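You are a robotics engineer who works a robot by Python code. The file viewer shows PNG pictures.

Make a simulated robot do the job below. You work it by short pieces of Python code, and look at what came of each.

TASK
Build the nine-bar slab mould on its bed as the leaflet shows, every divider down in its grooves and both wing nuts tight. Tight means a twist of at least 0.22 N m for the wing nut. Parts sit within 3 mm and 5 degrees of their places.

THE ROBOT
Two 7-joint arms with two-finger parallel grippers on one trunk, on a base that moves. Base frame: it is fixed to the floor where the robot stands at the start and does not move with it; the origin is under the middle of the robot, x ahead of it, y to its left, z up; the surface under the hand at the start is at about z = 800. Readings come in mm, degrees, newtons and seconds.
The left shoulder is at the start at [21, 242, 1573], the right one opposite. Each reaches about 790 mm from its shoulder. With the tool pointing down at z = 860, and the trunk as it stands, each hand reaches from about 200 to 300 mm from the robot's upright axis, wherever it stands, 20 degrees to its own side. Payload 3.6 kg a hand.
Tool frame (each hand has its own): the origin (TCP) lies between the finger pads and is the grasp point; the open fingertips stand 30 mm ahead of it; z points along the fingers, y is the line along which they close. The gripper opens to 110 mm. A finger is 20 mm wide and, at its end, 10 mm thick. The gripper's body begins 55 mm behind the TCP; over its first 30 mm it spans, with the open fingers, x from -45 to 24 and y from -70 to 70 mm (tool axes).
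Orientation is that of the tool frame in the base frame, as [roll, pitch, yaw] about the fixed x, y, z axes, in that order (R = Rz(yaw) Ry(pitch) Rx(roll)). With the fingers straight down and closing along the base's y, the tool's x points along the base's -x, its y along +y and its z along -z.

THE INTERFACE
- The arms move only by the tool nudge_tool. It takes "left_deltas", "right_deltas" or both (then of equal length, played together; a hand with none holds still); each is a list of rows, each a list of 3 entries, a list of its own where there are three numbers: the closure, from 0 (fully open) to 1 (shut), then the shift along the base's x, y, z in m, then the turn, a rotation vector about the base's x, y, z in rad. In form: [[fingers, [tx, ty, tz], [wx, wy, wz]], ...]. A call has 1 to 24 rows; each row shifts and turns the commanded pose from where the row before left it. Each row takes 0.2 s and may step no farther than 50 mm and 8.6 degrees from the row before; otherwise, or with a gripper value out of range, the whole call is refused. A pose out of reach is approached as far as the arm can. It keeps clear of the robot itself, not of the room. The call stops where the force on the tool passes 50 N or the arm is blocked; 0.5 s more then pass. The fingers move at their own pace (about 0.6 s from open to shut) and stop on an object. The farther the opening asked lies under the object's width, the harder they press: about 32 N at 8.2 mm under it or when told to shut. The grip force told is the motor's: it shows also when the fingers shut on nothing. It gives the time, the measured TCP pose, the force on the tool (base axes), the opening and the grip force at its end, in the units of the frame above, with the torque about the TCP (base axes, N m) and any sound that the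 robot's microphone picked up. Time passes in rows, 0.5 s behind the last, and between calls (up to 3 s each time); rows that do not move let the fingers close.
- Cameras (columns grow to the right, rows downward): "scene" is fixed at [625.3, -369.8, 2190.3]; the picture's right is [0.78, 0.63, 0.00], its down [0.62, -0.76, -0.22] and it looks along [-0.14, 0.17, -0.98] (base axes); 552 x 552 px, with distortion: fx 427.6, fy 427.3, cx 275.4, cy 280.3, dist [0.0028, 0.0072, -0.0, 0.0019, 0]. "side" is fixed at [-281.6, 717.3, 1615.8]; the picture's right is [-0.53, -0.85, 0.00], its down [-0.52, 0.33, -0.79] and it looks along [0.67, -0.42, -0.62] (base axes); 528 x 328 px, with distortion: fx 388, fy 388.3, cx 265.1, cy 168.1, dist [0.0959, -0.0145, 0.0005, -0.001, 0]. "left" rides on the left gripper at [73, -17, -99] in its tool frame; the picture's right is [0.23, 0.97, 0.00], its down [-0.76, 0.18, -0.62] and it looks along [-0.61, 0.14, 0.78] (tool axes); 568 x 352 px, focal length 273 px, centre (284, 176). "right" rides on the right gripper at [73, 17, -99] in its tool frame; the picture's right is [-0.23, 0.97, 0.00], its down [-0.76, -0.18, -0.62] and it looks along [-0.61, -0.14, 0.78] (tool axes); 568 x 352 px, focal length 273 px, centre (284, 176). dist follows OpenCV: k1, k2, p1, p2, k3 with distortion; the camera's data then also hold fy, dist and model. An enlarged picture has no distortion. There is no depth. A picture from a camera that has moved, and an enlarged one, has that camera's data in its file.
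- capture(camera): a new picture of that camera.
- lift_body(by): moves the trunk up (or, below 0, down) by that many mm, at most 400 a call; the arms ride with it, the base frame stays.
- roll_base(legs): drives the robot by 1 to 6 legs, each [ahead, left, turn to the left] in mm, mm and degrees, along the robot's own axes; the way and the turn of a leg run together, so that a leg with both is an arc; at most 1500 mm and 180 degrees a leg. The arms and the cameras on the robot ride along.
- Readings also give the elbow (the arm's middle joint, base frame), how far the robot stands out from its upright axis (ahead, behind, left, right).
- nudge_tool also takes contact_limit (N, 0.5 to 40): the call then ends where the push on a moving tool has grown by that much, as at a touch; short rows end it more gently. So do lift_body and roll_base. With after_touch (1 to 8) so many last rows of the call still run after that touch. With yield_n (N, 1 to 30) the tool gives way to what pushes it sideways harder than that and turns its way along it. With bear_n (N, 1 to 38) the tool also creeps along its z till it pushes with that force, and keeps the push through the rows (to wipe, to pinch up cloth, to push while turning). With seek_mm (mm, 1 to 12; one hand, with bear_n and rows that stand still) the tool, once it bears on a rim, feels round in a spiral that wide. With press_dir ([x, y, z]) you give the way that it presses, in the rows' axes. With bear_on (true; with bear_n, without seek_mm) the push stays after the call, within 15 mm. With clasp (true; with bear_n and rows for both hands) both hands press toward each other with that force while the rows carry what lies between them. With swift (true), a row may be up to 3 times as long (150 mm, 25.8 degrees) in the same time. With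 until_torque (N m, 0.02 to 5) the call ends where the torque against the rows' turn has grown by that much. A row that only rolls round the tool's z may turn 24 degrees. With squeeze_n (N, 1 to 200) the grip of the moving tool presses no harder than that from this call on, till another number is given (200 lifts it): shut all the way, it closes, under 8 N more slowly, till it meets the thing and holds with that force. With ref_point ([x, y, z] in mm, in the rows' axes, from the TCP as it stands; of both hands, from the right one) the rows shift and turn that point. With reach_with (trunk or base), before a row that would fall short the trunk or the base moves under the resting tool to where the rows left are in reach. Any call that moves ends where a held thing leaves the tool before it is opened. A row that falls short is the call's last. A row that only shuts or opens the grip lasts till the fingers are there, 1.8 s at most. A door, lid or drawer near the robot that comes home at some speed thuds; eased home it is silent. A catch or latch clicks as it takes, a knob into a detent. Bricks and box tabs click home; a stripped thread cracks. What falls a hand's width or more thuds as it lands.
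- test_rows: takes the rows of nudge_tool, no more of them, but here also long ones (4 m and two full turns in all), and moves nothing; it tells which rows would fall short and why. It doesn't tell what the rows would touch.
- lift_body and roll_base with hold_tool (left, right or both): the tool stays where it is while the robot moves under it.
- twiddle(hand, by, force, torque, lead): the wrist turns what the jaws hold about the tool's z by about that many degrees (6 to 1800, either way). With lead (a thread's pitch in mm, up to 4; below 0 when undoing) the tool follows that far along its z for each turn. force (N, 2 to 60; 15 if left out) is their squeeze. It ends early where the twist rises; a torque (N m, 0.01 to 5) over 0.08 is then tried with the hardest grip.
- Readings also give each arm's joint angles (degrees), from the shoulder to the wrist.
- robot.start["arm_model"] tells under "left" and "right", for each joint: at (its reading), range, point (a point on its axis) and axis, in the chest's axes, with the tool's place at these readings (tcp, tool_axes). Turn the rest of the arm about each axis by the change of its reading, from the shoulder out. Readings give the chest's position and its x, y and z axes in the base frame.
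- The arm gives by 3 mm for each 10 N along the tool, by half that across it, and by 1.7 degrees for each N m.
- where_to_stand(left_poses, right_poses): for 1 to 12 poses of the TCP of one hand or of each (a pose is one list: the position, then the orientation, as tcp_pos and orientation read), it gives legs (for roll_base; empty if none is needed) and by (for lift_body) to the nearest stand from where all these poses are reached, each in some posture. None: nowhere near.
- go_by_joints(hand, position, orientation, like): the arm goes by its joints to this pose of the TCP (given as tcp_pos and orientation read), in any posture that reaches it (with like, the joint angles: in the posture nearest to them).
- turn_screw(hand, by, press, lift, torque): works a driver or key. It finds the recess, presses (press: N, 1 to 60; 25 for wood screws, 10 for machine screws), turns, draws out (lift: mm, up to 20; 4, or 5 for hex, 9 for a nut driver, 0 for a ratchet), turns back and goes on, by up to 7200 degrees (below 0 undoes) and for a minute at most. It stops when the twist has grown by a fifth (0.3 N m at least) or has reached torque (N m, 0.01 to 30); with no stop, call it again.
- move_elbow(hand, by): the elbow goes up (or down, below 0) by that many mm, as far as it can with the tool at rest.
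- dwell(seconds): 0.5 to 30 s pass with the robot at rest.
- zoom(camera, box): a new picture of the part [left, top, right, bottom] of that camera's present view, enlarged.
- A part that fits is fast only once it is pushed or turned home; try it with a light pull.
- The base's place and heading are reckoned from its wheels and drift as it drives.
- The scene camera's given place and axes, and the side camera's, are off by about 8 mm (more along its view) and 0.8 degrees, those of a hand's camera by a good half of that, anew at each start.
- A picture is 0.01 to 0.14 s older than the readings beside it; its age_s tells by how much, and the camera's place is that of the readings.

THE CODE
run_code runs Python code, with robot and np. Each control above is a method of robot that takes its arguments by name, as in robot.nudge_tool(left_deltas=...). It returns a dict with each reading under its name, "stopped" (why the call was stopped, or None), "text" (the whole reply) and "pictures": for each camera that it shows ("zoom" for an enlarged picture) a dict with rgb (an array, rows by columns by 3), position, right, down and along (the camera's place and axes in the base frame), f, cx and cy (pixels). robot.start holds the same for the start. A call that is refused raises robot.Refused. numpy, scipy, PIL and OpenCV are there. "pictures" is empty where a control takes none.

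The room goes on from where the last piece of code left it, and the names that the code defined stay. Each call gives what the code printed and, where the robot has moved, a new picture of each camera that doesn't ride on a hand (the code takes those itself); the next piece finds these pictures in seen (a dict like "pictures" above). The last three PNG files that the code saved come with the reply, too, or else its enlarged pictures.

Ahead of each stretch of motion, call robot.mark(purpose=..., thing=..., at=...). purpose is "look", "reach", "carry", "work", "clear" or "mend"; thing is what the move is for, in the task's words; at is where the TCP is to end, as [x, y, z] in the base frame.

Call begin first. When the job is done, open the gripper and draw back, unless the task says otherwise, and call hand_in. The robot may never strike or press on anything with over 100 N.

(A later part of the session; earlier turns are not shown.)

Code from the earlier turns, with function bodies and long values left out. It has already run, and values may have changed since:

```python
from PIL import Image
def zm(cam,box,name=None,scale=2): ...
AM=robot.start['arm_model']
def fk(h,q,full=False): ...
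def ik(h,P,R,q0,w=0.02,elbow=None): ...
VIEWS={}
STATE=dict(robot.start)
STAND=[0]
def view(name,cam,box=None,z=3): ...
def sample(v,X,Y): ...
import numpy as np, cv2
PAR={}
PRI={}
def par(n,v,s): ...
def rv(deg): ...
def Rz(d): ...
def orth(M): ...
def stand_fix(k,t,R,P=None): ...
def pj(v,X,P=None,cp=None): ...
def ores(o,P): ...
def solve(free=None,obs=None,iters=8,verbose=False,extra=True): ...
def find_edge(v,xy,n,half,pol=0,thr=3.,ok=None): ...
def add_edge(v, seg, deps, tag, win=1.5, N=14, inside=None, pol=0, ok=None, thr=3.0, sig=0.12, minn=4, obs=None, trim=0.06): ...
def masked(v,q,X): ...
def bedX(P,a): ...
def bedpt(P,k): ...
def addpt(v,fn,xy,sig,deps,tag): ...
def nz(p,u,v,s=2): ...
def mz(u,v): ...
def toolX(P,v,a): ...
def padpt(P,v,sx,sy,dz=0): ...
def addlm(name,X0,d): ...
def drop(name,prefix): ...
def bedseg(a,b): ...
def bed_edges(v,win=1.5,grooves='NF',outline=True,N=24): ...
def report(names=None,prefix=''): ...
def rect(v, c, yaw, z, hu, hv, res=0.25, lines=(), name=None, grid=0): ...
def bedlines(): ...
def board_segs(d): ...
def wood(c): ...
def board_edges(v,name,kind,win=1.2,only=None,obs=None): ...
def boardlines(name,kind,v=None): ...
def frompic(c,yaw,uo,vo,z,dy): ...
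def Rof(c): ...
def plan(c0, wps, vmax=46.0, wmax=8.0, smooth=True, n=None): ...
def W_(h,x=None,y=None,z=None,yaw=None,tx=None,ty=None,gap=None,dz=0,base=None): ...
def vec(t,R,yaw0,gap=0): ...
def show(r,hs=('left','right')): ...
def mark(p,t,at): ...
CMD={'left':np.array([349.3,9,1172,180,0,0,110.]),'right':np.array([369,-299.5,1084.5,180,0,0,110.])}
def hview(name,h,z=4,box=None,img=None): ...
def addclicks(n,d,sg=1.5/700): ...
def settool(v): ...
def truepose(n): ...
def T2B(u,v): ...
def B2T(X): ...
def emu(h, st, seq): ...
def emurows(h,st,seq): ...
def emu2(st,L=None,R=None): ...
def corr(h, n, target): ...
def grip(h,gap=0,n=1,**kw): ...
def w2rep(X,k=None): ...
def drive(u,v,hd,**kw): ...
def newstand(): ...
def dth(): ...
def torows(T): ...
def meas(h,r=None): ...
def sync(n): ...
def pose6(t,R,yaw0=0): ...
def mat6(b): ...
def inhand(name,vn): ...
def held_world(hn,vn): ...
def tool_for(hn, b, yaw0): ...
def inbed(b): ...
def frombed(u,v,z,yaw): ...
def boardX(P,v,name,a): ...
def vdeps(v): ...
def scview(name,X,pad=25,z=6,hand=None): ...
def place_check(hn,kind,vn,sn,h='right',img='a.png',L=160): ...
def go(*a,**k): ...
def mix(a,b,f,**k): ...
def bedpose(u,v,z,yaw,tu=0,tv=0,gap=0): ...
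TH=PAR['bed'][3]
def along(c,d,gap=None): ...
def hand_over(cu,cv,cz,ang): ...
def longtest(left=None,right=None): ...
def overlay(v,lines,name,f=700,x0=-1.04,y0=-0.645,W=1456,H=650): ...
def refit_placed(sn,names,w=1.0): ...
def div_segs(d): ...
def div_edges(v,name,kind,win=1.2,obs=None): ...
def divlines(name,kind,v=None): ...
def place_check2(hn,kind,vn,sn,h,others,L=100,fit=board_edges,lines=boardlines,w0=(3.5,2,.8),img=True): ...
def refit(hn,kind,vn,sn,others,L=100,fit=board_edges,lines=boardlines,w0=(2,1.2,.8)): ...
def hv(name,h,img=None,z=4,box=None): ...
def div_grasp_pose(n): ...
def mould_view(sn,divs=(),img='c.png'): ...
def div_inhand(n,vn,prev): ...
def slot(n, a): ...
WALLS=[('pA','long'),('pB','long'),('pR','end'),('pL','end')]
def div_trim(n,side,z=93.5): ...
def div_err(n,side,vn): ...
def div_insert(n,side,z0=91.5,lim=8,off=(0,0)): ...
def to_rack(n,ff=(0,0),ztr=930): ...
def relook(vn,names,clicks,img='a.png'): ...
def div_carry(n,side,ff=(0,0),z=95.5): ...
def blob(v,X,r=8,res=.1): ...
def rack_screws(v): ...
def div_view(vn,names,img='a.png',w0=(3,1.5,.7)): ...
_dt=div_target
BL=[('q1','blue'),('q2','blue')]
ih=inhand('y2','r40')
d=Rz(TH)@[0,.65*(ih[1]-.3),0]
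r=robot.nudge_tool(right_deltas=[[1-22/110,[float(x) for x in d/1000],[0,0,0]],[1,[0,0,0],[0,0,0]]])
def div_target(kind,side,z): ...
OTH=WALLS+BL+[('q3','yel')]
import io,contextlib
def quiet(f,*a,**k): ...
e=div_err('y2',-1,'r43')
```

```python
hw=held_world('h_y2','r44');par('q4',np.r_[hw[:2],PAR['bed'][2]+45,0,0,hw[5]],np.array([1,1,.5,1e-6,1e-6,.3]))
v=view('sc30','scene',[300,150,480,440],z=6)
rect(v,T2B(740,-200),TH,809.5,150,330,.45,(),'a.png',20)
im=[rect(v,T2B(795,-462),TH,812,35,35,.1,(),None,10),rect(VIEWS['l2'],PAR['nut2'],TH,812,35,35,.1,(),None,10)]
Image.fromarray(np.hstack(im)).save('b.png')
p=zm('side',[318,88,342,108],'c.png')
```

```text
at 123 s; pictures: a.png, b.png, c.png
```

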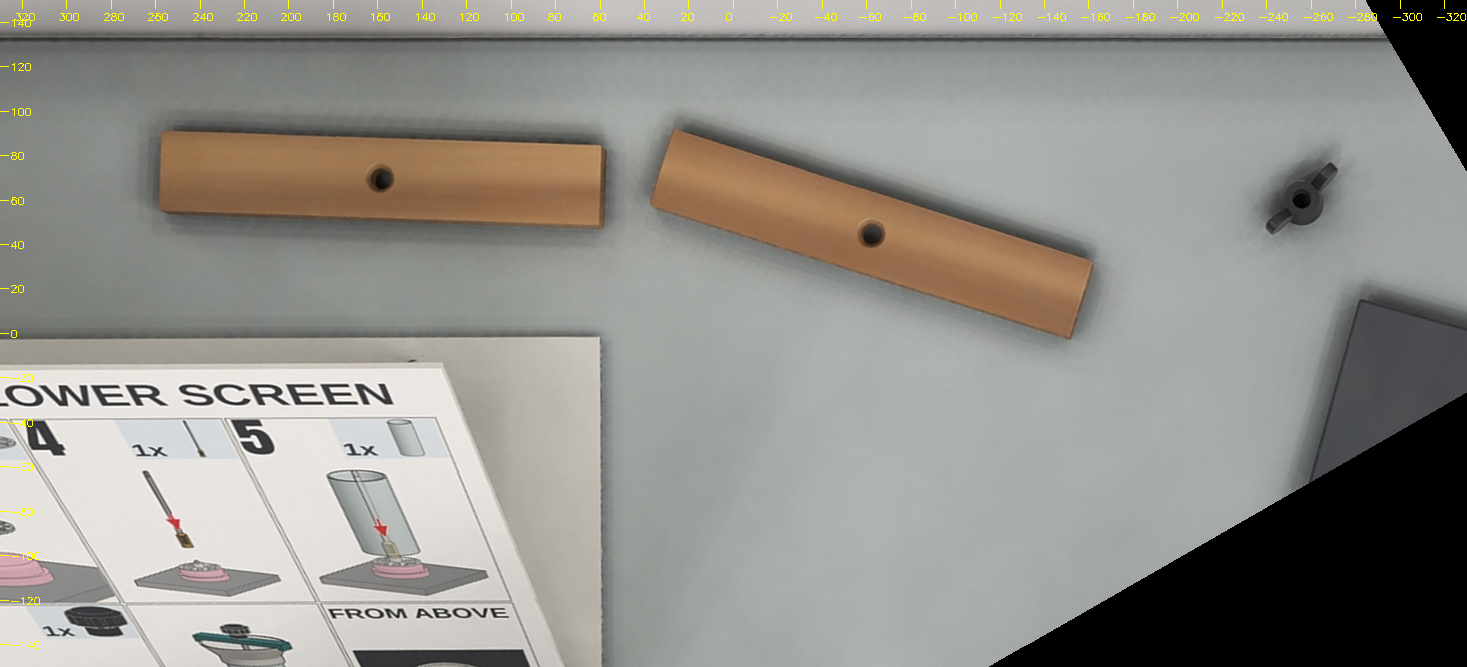

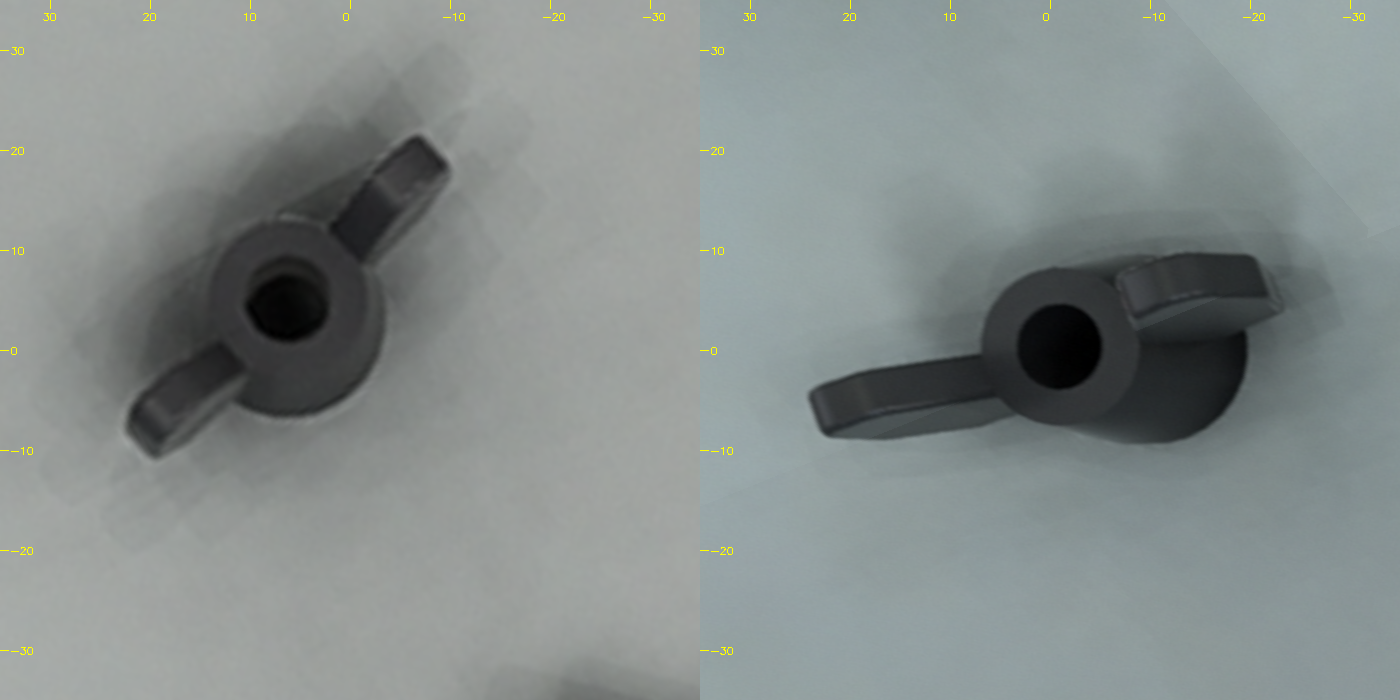

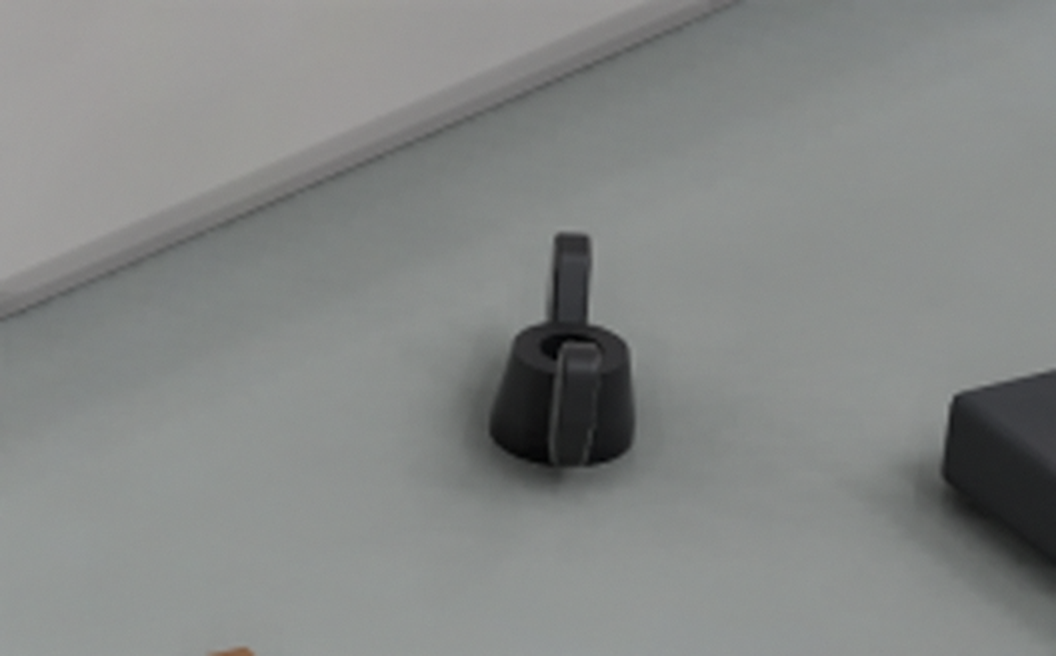

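```python
def chest_T(zc):
    d=1573-zc;th=0.0019+0.062*(d/270)**2.2
    return np.array([356*np.sin(th)+2.3,0,zc]),rv([0,np.degrees(th),0])
def emu3(st,L=None,R=None):
    # poses in the table frame: [u,v,z,yaw,tilt u,tilt v]; st=(u,v,heading,chest z)
    c0=np.array(STATE['chest position']);R0=np.array(STATE['chest axes']).T;c0,R0=stand_fix(STAND[0],c0,orth(R0))
    cl,Rl=chest_T(st[3]);c1=np.array([st[0],st[1],0])+Rz(st[2])@cl;R1=Rz(st[2])@Rl
    rh=STATE['robot x, y, heading'][2];out={}
    for h,s in(('left',L),('right',R)):
        if not s: continue
        o=[]
        for p in s:
            p=np.r_[p,np.zeros(7-len(p))]
            o.append(vec(c0+R0@R1.T@(p[:3]-c1),R0@R1.T@Rof(p),p[3]-st[2]+rh,CMD[h][6]))
        out[h]=o
    longtest(**out)
def tilted(u,v,ztip,yaw,tu,tv):
    c=np.array([u,v,ztip,yaw,tu,tv,0.]);c[:3]-=Rof(c)@[0,0,30];return list(c[:6])
b2g=tilted(800,-104,803,448,25,0);b2u=list(np.array(b2g)+[0,-40,60,0,0,0]);print(np.round(b2g))
for st in[(120,-170,40,1243),(115,-190,33,1203),(120,-200,45,1273)]:
    print(st)
    emu3(st,R=[[600,-330,930,400],b2u,b2g,b2u,[600,-330,930,400,20,0]],L=[[300,300,940,100],[347,430,900,196],[347,430,832,196]])
v=VIEWS['sc29'];tp=truepose('r44')
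rect(v,tp,tp[3],tp[2]+95,90,100,.25,(),'a.png',10)
tp=truepose('l13');rect(VIEWS['sc13'],tp,tp[3],tp[2]+95,90,100,.25,(),'b.png',10)
zm('side',[212,260,244,288],'c.png');
```

```text
[ 800. -117.  830.  448.   25.    0.]
(120, -170, 40, 1243)
every row is in reach
(115, -190, 33, 1203)
right hand would fall short: row 5 (row 5: joint 5, 6 at its end (1 is at the shoulder); short by 21.0 mm and 4.0 degrees; another posture of the arm reaches the last pose; with reach_with the robot looks for a place from which the rows are in reach)
(120, -200, 45, 1273)
left hand would fall short: row 3, 4, 5 (row 3: the arm is stretched; short by 13.0 mm and 0.0 degrees; the last pose is in reach with the trunk moved by -100.0 mm; with reach_with the robot looks for a place from which the rows are in reach)
at 123 s; pictures: scene, side, a.png, b.png, c.png
```

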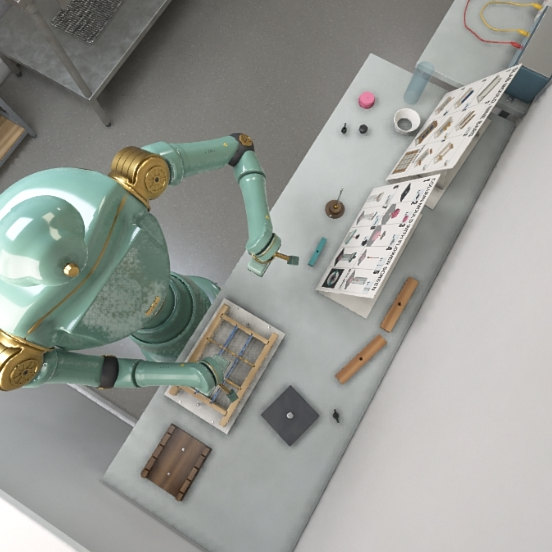

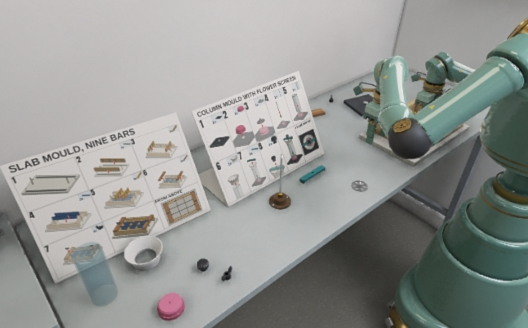

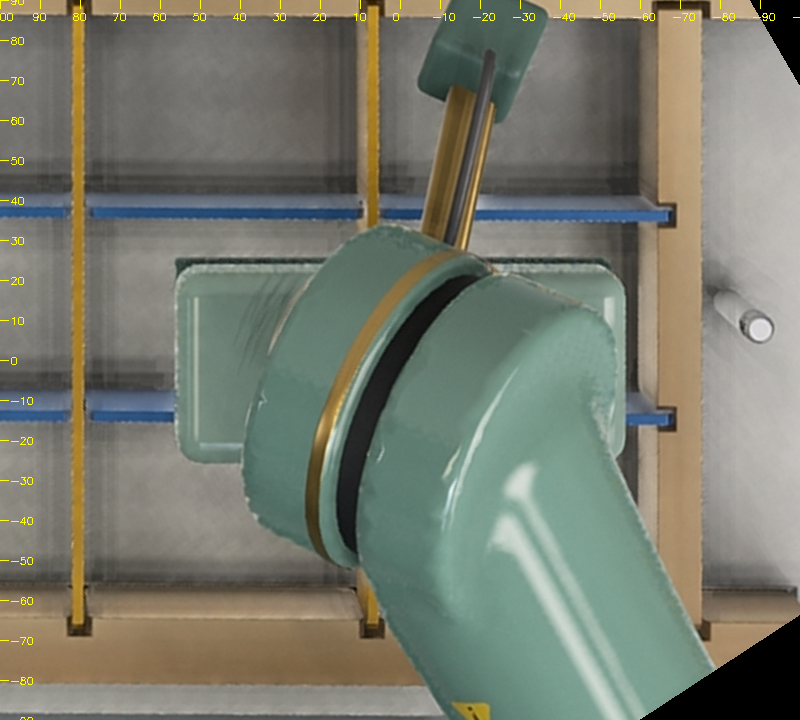

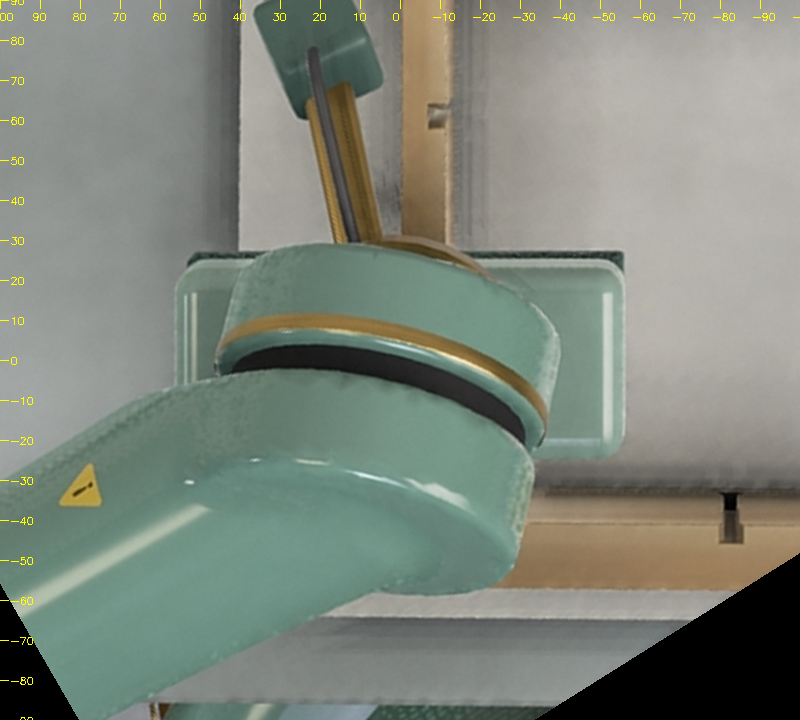

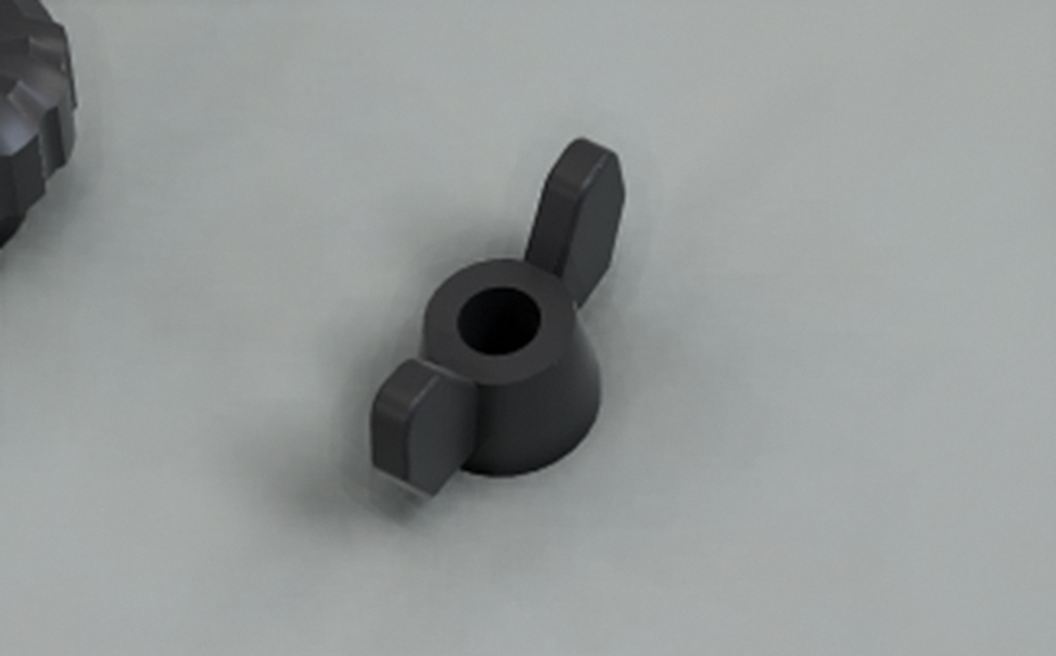

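```python
for st in[(120,-170,40,1243),(120,-185,37,1253)]:
  for y1,y2 in[(432.5,360),(252.5,180)]:
    print(st,y1)
    emu3(st,R=[[600,-380,930,(360+y1)/2],[785,-262,880,y1],[785,-262,829,y1],[785,-262,900,y1],[600,-480,935,(y1+y2)/2],[420,-638,935,y2],[420,-638,890,y2],[420,-638,935,y2],[620,-380,920,400 if y2>200 else 300],b2u,b2g,b2u],L=[[300,300,940,100],[347,430,900,196],[347,430,832,196]])
# wing profile
def planeview(v,o,ex,ey,hx,hy0,hy1,res,name=None):
    a=np.arange(-hx,hx,res)+res/2;b=np.arange(hy1,hy0,-res)-res/2;A,B=np.meshgrid(a,b)
    X=o+A.reshape(-1,1)*ex+B.reshape(-1,1)*ey;q=pj(v,X);im=sample(v,q[:,0].reshape(A.shape),q[:,1].reshape(A.shape)).copy()
    for t in range(int(-hx//5*5),int(hx)+1,5): x=int((t+hx)/res);cv2.line(im,(x,0),(x,6),(255,255,0));cv2.putText(im,str(t),(x-6,16),0,.35,(255,255,0))
    for t in range(int(hy0//5*5),int(hy1)+1,5): y=int((hy1-t)/res);cv2.line(im,(0,y),(6,y),(255,255,0));cv2.putText(im,str(t),(8,y+4),0,.35,(255,255,0))
    if name: Image.fromarray(im).save(name)
    return im
solve(free=['nut2','v_l6'],iters=4);print(PAR['nut2'],B2T(PAR['nut2']))
wd=Rz(TH+106)@[1,0,0];nn=Rz(TH+196)@[1,0,0];o=np.r_[PAR['nut2'][:2],797.5]+2.2*nn
Image.fromarray(np.hstack([planeview(VIEWS[n],o,wd,np.array([0,0,1.]),28,-4,32,.08) for n in('l2','sd0')])).save('a.png')
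```

```text
(120, -170, 40, 1243) 432.5
every row is in reach
(120, -170, 40, 1243) 252.5
every row is in reach
(120, -185, 37, 1253) 432.5
every row is in reach
(120, -185, 37, 1253) 252.5
every row is in reach
[283.55 473.37 810.75] [346.24 429.65]
at 123 s; pictures: scene, side, a.png
```

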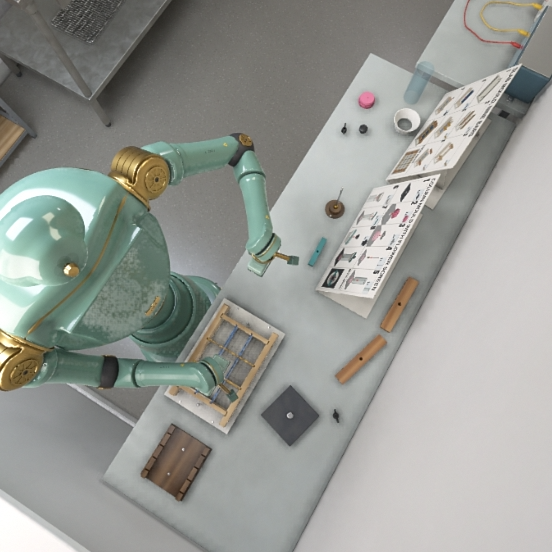

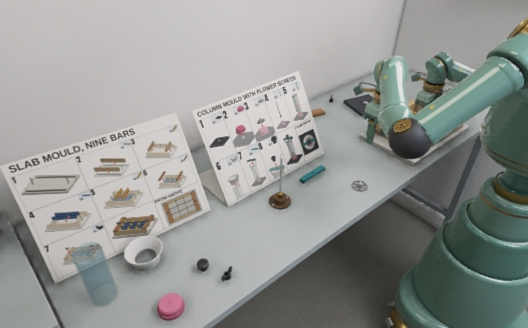

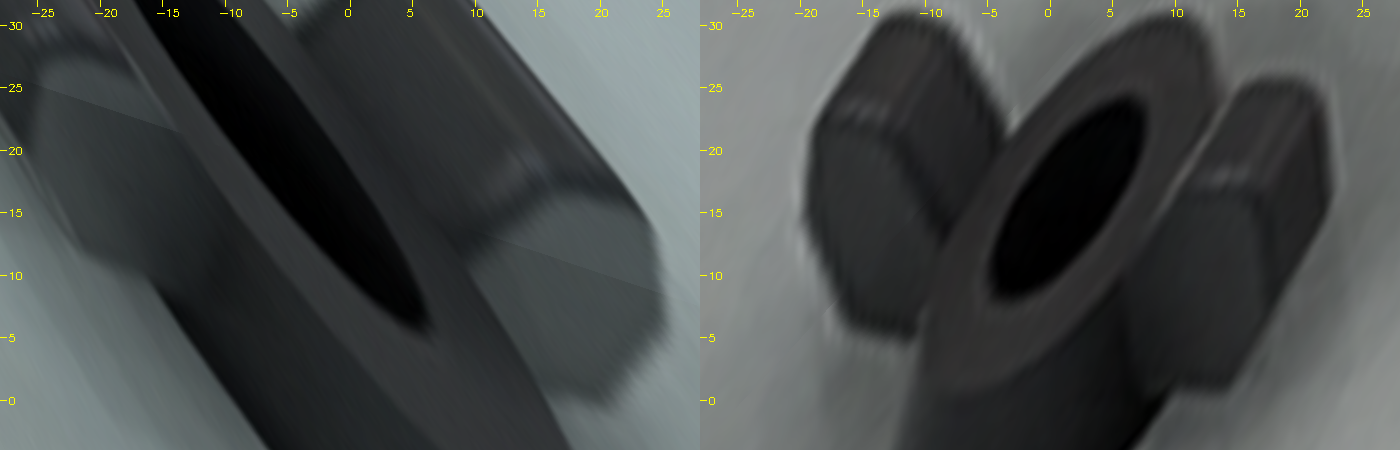

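```python
import inspect
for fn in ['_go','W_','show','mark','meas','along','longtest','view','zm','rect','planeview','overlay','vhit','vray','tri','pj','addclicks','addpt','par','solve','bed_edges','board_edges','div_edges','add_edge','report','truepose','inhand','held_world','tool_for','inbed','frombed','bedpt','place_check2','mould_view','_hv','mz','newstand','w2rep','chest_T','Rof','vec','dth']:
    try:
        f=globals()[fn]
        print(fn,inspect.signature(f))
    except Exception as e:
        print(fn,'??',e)
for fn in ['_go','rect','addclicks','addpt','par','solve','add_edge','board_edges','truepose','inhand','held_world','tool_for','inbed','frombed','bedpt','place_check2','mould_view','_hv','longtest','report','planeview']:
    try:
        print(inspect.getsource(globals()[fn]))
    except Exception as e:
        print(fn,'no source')
from PIL import Image
for c in ['scene','side']:
    p=robot.capture(camera=c)['pictures'][c]
    Image.fromarray(p['rgb']).resize((p['rgb'].shape[1]*2,p['rgb'].shape[0]*2),Image.LANCZOS).save('/tmp/now_%s.png'%c)
```

```text
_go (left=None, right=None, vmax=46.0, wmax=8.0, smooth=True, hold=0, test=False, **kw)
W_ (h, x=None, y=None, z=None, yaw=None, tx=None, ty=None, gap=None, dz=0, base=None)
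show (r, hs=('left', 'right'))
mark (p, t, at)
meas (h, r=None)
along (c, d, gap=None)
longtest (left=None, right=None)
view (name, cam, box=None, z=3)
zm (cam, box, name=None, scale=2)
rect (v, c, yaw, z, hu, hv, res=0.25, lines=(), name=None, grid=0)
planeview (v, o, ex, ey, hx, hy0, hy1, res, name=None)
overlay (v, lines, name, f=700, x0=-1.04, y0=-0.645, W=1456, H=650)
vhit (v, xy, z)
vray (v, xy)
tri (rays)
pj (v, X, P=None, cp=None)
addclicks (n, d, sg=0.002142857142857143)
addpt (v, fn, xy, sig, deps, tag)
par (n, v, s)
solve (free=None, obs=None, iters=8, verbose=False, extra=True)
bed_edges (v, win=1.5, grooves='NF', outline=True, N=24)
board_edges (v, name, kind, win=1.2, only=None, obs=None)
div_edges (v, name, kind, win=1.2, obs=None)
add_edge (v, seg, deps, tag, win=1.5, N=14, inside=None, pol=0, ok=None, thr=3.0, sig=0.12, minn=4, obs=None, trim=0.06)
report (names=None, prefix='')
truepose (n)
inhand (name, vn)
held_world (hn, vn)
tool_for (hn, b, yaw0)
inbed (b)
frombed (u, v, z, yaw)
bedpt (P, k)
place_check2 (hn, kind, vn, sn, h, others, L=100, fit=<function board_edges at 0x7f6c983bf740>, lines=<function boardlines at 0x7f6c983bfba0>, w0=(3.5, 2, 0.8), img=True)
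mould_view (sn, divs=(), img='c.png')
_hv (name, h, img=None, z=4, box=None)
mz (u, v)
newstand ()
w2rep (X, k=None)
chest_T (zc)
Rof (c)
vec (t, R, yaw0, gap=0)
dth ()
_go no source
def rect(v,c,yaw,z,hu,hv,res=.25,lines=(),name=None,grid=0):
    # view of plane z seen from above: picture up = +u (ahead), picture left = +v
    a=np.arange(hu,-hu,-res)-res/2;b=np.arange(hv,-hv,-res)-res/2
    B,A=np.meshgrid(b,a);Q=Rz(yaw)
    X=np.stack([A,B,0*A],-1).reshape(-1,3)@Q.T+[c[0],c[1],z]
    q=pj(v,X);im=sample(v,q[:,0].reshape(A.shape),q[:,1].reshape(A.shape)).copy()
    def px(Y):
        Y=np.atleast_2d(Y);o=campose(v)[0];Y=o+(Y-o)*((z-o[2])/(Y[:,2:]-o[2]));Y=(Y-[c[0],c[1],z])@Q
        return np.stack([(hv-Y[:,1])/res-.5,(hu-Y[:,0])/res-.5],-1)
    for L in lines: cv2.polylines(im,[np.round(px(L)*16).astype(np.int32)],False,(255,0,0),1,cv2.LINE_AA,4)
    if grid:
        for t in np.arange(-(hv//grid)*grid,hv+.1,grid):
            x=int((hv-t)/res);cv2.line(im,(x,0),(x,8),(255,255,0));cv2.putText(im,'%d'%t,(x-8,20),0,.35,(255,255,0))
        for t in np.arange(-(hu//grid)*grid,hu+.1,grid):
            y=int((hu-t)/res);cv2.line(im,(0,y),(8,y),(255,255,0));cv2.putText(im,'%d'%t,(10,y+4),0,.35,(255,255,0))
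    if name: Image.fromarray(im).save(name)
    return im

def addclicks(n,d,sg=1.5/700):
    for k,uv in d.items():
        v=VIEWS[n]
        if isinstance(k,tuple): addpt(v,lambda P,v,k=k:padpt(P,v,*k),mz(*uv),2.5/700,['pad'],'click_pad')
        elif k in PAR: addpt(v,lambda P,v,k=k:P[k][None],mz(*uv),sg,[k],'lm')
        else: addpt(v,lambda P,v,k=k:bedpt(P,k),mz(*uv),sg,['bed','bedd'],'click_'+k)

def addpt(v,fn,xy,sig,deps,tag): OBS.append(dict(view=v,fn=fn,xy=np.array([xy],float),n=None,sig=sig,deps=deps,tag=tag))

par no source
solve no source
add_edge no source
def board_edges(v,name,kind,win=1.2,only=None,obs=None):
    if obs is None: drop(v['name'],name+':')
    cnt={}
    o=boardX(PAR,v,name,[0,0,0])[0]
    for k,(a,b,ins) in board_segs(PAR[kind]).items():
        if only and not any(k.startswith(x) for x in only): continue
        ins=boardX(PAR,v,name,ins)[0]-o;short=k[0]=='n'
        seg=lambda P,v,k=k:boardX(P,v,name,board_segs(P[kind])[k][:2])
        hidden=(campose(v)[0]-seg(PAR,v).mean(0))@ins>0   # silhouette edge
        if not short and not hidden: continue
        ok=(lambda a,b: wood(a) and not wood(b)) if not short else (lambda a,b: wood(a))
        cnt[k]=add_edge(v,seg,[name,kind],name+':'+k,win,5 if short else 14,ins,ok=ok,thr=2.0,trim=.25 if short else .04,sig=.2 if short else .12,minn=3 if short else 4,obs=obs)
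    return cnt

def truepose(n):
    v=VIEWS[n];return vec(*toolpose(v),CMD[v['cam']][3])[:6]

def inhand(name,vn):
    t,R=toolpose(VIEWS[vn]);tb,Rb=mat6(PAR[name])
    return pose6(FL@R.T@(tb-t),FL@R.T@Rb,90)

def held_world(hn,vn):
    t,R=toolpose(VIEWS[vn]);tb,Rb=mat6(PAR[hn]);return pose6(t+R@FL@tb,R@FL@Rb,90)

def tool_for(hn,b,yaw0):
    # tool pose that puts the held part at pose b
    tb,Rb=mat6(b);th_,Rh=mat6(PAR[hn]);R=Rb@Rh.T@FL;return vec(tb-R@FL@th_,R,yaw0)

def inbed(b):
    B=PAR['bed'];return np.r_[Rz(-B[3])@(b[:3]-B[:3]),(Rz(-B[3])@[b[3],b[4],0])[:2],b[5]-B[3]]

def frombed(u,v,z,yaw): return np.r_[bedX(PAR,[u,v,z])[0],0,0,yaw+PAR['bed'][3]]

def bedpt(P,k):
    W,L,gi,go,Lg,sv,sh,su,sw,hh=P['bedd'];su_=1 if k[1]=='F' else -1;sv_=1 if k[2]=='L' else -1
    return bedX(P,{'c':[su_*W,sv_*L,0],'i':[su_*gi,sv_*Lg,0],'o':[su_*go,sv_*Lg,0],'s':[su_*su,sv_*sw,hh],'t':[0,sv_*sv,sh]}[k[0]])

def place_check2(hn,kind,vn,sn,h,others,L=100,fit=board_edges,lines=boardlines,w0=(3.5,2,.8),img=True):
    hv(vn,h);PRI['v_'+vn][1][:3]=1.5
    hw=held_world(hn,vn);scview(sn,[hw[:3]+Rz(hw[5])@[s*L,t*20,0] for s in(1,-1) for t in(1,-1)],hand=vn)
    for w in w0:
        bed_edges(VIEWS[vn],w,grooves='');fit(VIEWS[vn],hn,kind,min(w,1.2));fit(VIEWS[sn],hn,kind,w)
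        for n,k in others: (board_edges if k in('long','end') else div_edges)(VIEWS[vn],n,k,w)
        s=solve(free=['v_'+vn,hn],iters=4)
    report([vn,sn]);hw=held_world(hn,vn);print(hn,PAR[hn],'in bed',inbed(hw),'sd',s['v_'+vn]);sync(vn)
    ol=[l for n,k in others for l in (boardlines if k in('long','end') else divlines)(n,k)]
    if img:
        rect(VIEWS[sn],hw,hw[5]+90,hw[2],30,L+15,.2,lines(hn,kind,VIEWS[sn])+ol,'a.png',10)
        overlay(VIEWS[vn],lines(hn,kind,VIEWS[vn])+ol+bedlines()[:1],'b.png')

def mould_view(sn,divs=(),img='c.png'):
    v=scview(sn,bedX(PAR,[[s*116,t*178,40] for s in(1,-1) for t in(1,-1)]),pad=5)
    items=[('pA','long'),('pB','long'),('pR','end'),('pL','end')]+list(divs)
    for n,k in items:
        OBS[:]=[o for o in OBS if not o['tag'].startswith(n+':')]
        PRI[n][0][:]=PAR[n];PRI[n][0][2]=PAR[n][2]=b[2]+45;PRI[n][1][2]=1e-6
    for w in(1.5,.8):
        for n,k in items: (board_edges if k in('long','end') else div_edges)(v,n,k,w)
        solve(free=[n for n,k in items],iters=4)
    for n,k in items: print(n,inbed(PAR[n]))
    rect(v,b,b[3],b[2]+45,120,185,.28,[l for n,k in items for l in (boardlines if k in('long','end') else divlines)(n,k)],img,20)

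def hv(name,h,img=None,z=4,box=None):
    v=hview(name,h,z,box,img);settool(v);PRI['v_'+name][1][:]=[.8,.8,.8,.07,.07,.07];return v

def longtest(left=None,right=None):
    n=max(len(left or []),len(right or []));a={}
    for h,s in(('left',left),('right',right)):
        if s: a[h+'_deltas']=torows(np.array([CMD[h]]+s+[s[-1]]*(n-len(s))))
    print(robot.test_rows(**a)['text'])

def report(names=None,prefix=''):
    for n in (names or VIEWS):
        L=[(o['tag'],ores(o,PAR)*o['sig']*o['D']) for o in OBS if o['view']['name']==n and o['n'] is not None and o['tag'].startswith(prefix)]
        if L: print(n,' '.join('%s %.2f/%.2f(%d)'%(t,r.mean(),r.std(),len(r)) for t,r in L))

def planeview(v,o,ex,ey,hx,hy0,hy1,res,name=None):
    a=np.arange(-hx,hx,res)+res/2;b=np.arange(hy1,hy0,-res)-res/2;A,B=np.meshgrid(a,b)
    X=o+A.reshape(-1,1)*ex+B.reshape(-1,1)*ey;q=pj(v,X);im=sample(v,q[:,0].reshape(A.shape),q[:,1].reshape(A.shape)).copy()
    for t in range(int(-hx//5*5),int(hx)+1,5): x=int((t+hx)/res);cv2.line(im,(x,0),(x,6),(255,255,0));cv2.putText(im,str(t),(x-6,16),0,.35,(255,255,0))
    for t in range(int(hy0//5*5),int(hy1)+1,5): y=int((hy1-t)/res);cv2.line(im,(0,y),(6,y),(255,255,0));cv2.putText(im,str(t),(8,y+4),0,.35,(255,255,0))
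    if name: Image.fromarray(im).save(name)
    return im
at 123 s; pictures: now_scene.png, now_side.png
```

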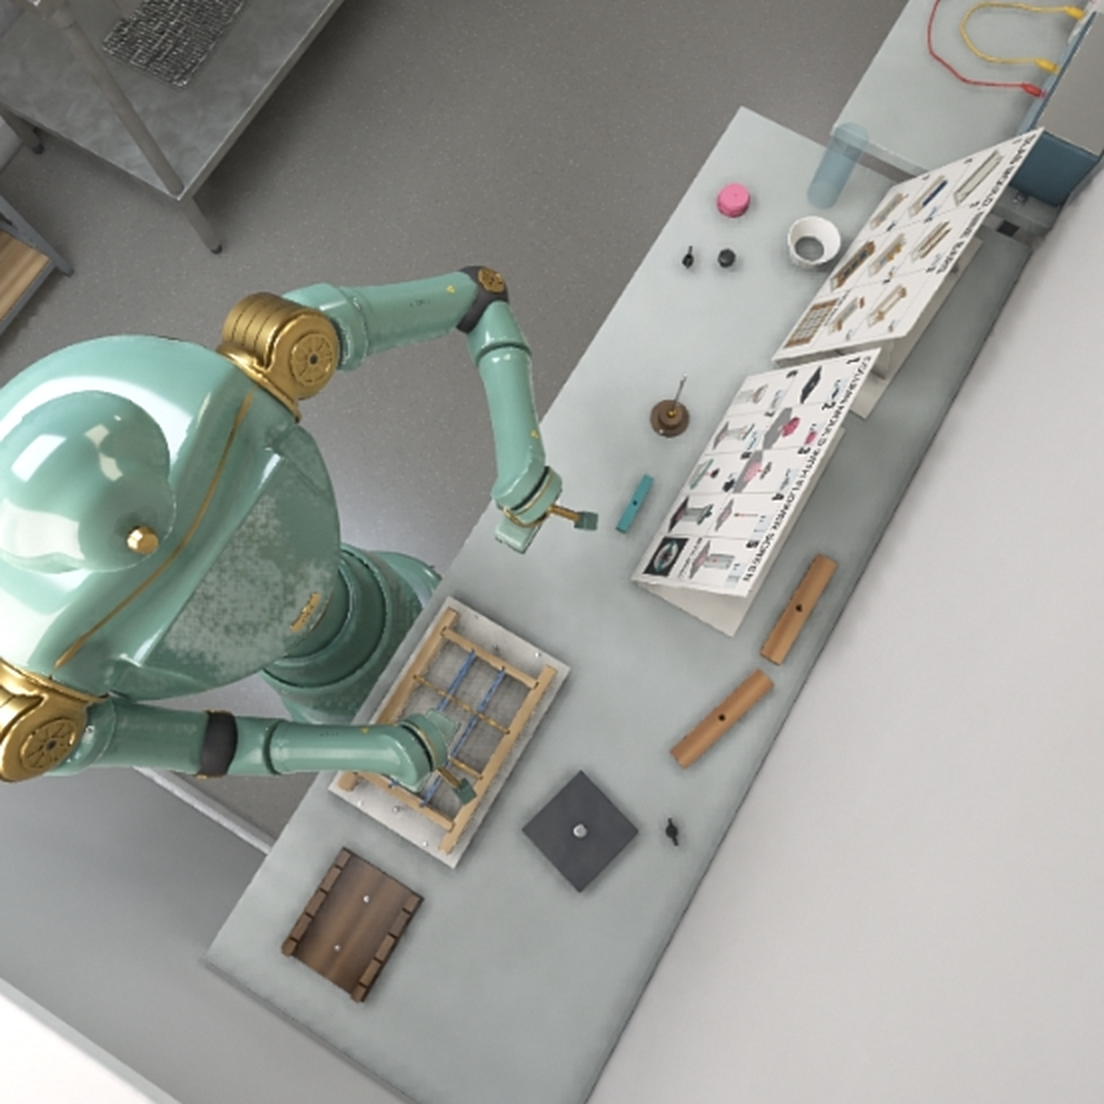

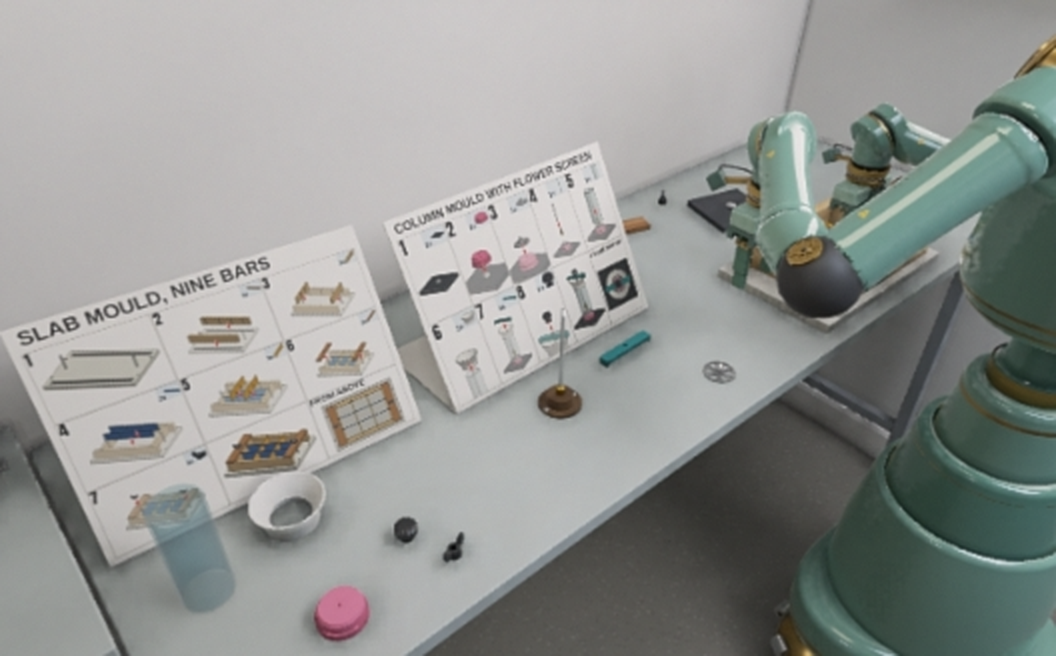

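```python
p=robot.zoom(camera='side',box=[100,165,220,245])['pictures']['zoom']
Image.fromarray(p['rgb']).resize((p['rgb'].shape[1]*2,p['rgb'].shape[0]*2),Image.LANCZOS).save('a.png');print(p['rgb'].shape)
p=robot.zoom(camera='scene',box=[325,265,435,395])['pictures']['zoom']
Image.fromarray(p['rgb']).resize((p['rgb'].shape[1]*2,p['rgb'].shape[0]*2),Image.LANCZOS).save('b.png');print(p['rgb'].shape)
print(STATE['robot x, y, heading'],STATE['chest position'],PAR['stand1'],PAR['bed'],PAR['bedd'],PAR['pad'],PAR['bar1'],PAR['nut2'],PAR['colb'])
print(b2g,b2u)
print(STATE.keys())
```

```text
(328, 528, 3)
(552, 552, 3)
[106.4, -450.0, 8.3] [125.4, -448.5, 1303.3] [ 0.12  2.2  -0.08] [ 484.62 -433.01  814.96    7.94] [116.34 178.11  79.7  100.92 161.6  142.05  64.63  59.97 170.21   0.89] [ 9.7  30.06  0.38] [ 812.62 -151.31  809.33] [283.55 473.37 810.75] [ 741.86 -428.83  818.  ]
[np.float64(800.0), np.float64(-116.67854785222099), np.float64(830.1892336110996), np.float64(448.0), np.float64(25.0), np.float64(0.0)] [np.float64(800.0), np.float64(-156.678547852221), np.float64(890.1892336110996), np.float64(448.0), np.float64(25.0), np.float64(0.0)]
dict_keys(['stopped', 'text', 'clock', 'left_tcp_pos', 'left_orientation', 'left_force', 'left_torque', 'left_finger_gap', 'left_grasp_force', 'left_joint angles', 'left_elbow', 'right_tcp_pos', 'right_orientation', 'right_force', 'right_torque', 'right_finger_gap', 'right_grasp_force', 'right_joint angles', 'right_elbow', 'trunk travel left (down, up)', 'robot x, y, heading', 'stands out', 'chest position', 'chest axes', 'pictures', 'arm_model', "left joints allow a turn about the tool's z of", "right joints allow a turn about the tool's z of", 'right hand out of reach, approached as far as the arm can', 'left_mean force', 'right_mean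 force', 'stopped in row 7 (right hand)', 'stopped in row 12 (right hand)', 'stopped in row 13 (left hand)', 'stopped in row 13 (right hand)'])
at 123 s; pictures: a.png, b.png
```

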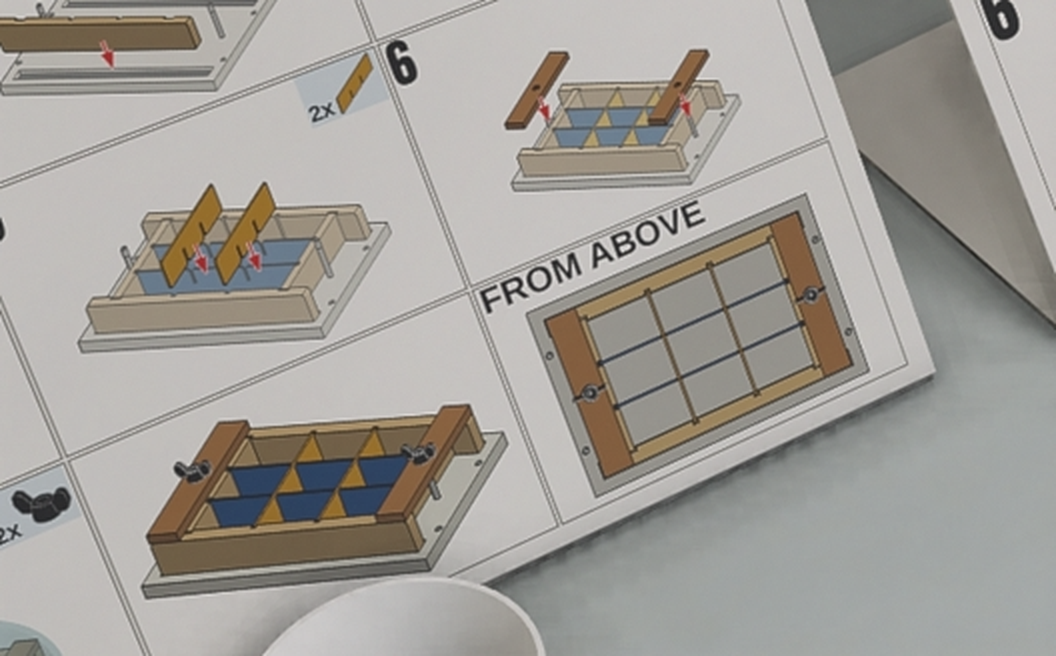

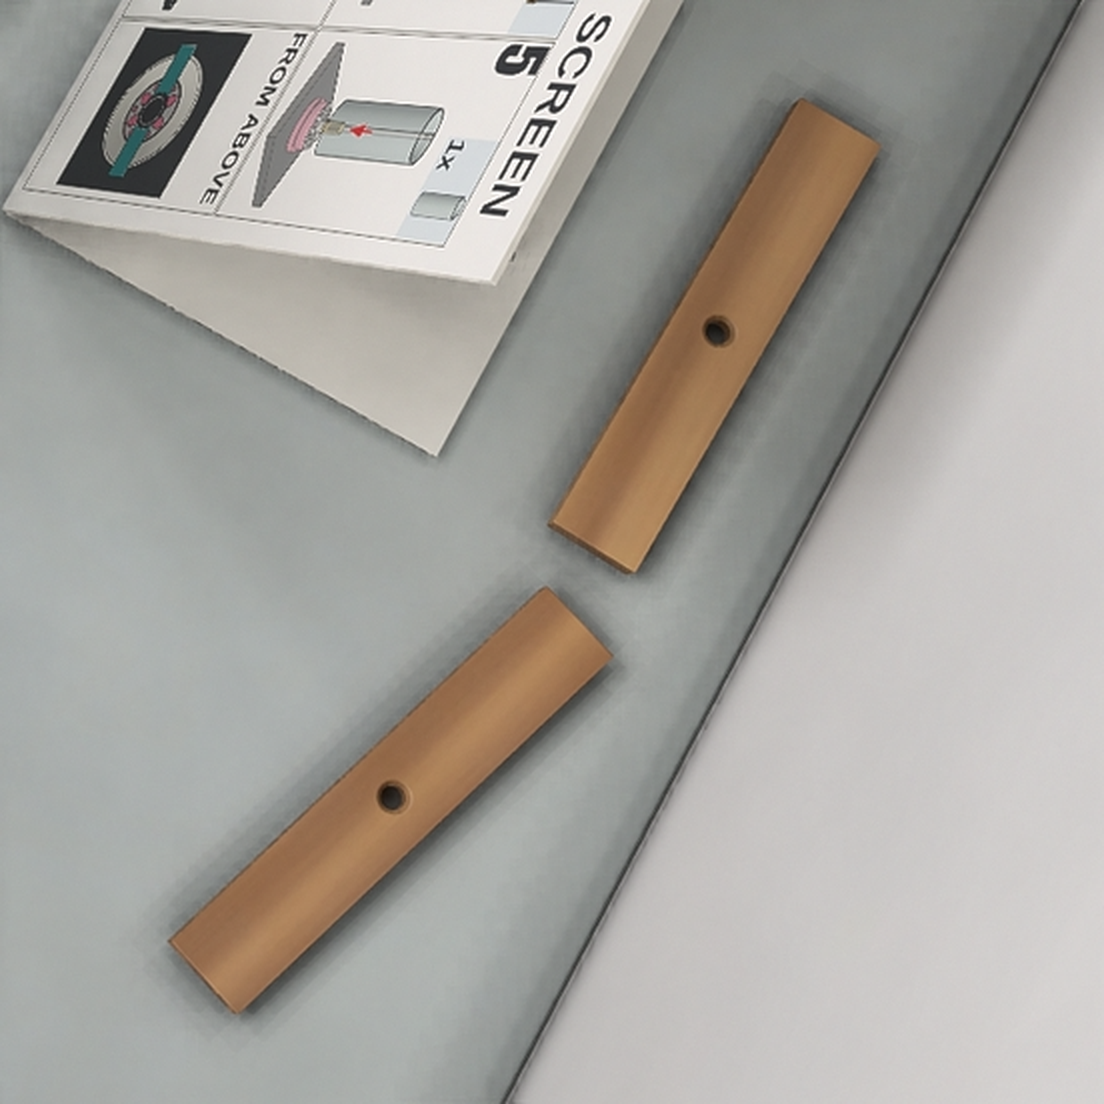

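```python
print(STATE['right_elbow'],B2T(np.array(STATE['right_elbow'])),STATE['right_joint angles'],STATE['stands out'])
c=CMD['right'].copy();c[6]=28
up=W_('right',z=935,gap=28)
P=T2B(340,-858)
pre=np.r_[P[0],P[1],955,385+TH,0,0,60]
old=CMD['right'].copy();CMD['right'][6]=28
go(right=[up,pre],test=True)
CMD['right'][:]=old
```

```text
[266.1, -653.3, 1004.3] [ 173.27 -683.8 ] [15.1, -2.0, -28.4, 95.8, 133.4, 135.2, -21.3] [480.0, 276.0, 559.0, 301.0]
TEST 11 every row is in reach
at 123 s; pictures: scene, side
```

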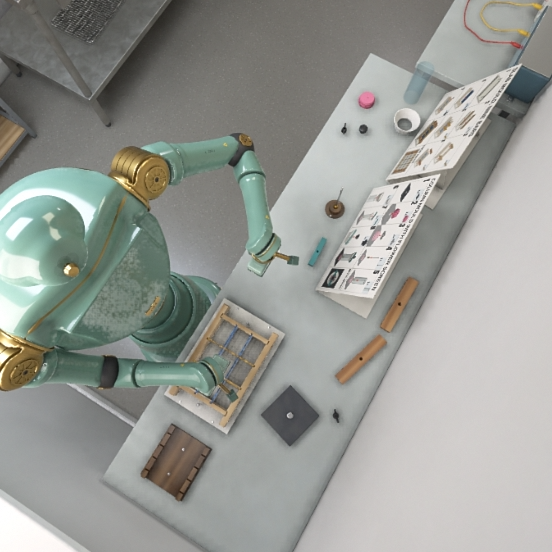

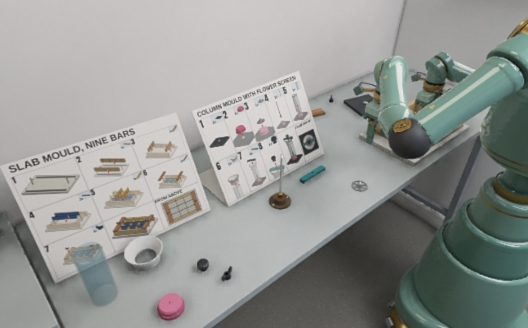

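```python
c0=np.array(STATE['chest position']);R0=orth(np.array(STATE['chest axes']).T)
q,e=ik('right',R0.T@(pre[:3]-c0),R0.T@Rof(pre),np.array(STATE['right_joint angles']))
pts=fk('right',q,True)[2]@R0.T+c0;print(q,e,[np.r_[B2T(p),p[2]].round() for p in pts])
assert min(B2T(p)[1] for p in pts)>-880
mark('clear','yellow divider',pre[:3])
grip('right',28)
r=go(right=[up,pre])
print(r['right_elbow'],B2T(np.array(r['right_elbow'])),r['right_joint angles'],r['stands out'])
mould_view('sc31',[('q1','blue'),('q2','blue'),('q3','yel'),('q4','yel')])
```

```text
[ -6.86  37.32  11.72 122.78 163.   146.61 -71.84] 0.012218804925083945 [array([  82., -635., 1302.]), array([  83., -703., 1302.]), array([  69., -760., 1229.]), array([  67., -897., 1057.]), array([ 163., -896., 1071.]), array([ 340., -858., 1145.]), array([ 340., -858., 1090.])]
Traceback (most recent call last):
  File "code85", line 4, in <module>
    assert min(B2T(p)[1] for p in pts)>-880
           ^^^^^^^^^^^^^^^^^^^^^^^^^^^^^^^^
AssertionError
at 123 s; pictures: none, as the robot has not moved
```

```python
old=CMD['right'].copy();CMD['right'][6]=28
for (a,bb,yw,z) in [(260,-320,350,950),(290,-330,360,950),(300,-350,360,950),(280,-350,360,950),(320,-340,355,950)]:
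    P=T2B(40+a,-458+bb);pre=np.r_[P[0],P[1],z,yw+TH,0,0,60]
    q=np.array(STATE['right_joint angles'])
    for s in np.linspace(0,1,8):
        c=up+(pre-up)*s;q,e=ik('right',R0.T@(c[:3]-c0),R0.T@Rof(c),q)
    pts=fk('right',q,True)[2]@R0.T+c0
    print((a,bb,yw),q.round(),round(e,1),np.r_[B2T(pts[3]),pts[3][2]].round(),'ends at',(np.array([120,-170,0])+Rz(40)@[a,bb,0])[:2].round())
    go(right=[up,pre],test=True)
CMD['right'][:]=old
print(AM['right']['range'])
```

```text
(260, -320, 350) [-11.  32.   2. 136. 150. 154. -32.] 0.0 [  44. -870. 1040.] ends at [ 525. -248.]
TEST 10 every row is in reach
(290, -330, 360) [ -5.  34.   0. 130. 155. 151. -40.] 0.0 [  73. -880. 1044.] ends at [ 554. -236.]
TEST 10 every row is in reach
(300, -350, 360) [ -4.  35.   3. 127. 157. 150. -42.] 0.0 [  77. -883. 1046.] ends at [ 575. -245.]
TEST 10 every row is in reach
(280, -350, 360) [ -9.  34.   6. 130. 157. 150. -42.] 0.0 [  56. -882. 1047.] ends at [ 559. -258.]
TEST 10 every row is in reach
(320, -340, 355) [  1.  34.  -1. 124. 154. 152. -38.] 0.0 [  99. -876. 1042.] ends at [ 584. -225.]
TEST 10 every row is in reach
[[-66.0, 170.0], [-23.0, 147.0], [-147.0, 147.0], [2.0, 144.0], [-164.0, 164.0], [-164.0, 164.0], [-172.0, 172.0]]
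at 123 s; pictures: scene, side
```

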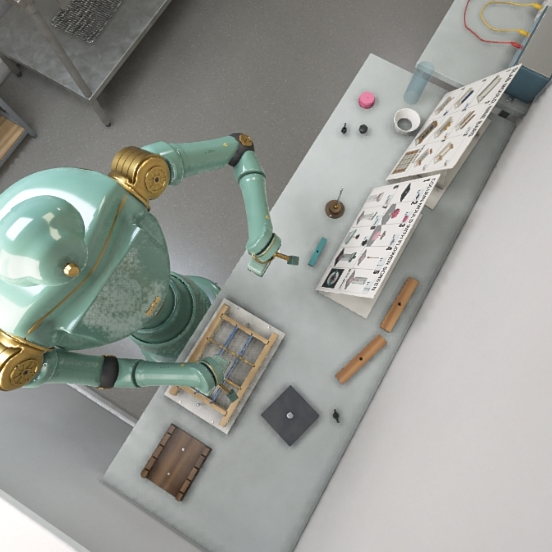

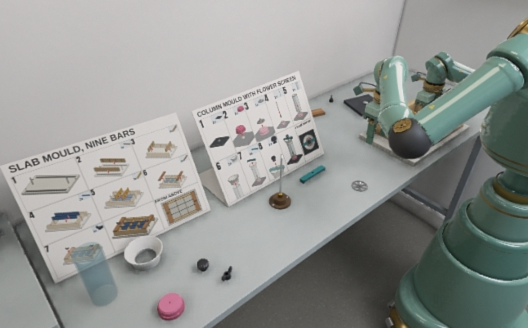

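```python
P=T2B(40+285,-458-255);pre=np.r_[P[0],P[1],952,360+TH,0,0,60]
q=np.array(STATE['right_joint angles'])
for s in np.linspace(0,1,8):
    c=up+(pre-up)*s;q,e=ik('right',R0.T@(c[:3]-c0),R0.T@Rof(c),q)
pts=fk('right',q,True)[2]@R0.T+c0;print(q.round(),e,B2T(pts[3]),pts[3][2])
assert B2T(pts[3])[1]>-850
mark('clear','yellow divider',pre[:3])
grip('right',28)
r=go(right=[up,pre])
print(r['right_elbow'],B2T(np.array(r['right_elbow'])),r['right_joint angles'],r['stands out'])
mould_view('sc31',[('q1','blue'),('q2','blue'),('q3','yel'),('q4','yel')])
```

```text
[  2.  33. -17. 134. 146. 158. -30.] 0.0019837572611052508 [ 103.53 -866.01] 1035.5553256330268
Traceback (most recent call last):
  File "code87", line 6, in <module>
    assert B2T(pts[3])[1]>-850
           ^^^^^^^^^^^^^^^^^^^
AssertionError
at 123 s; pictures: none, as the robot has not moved
```

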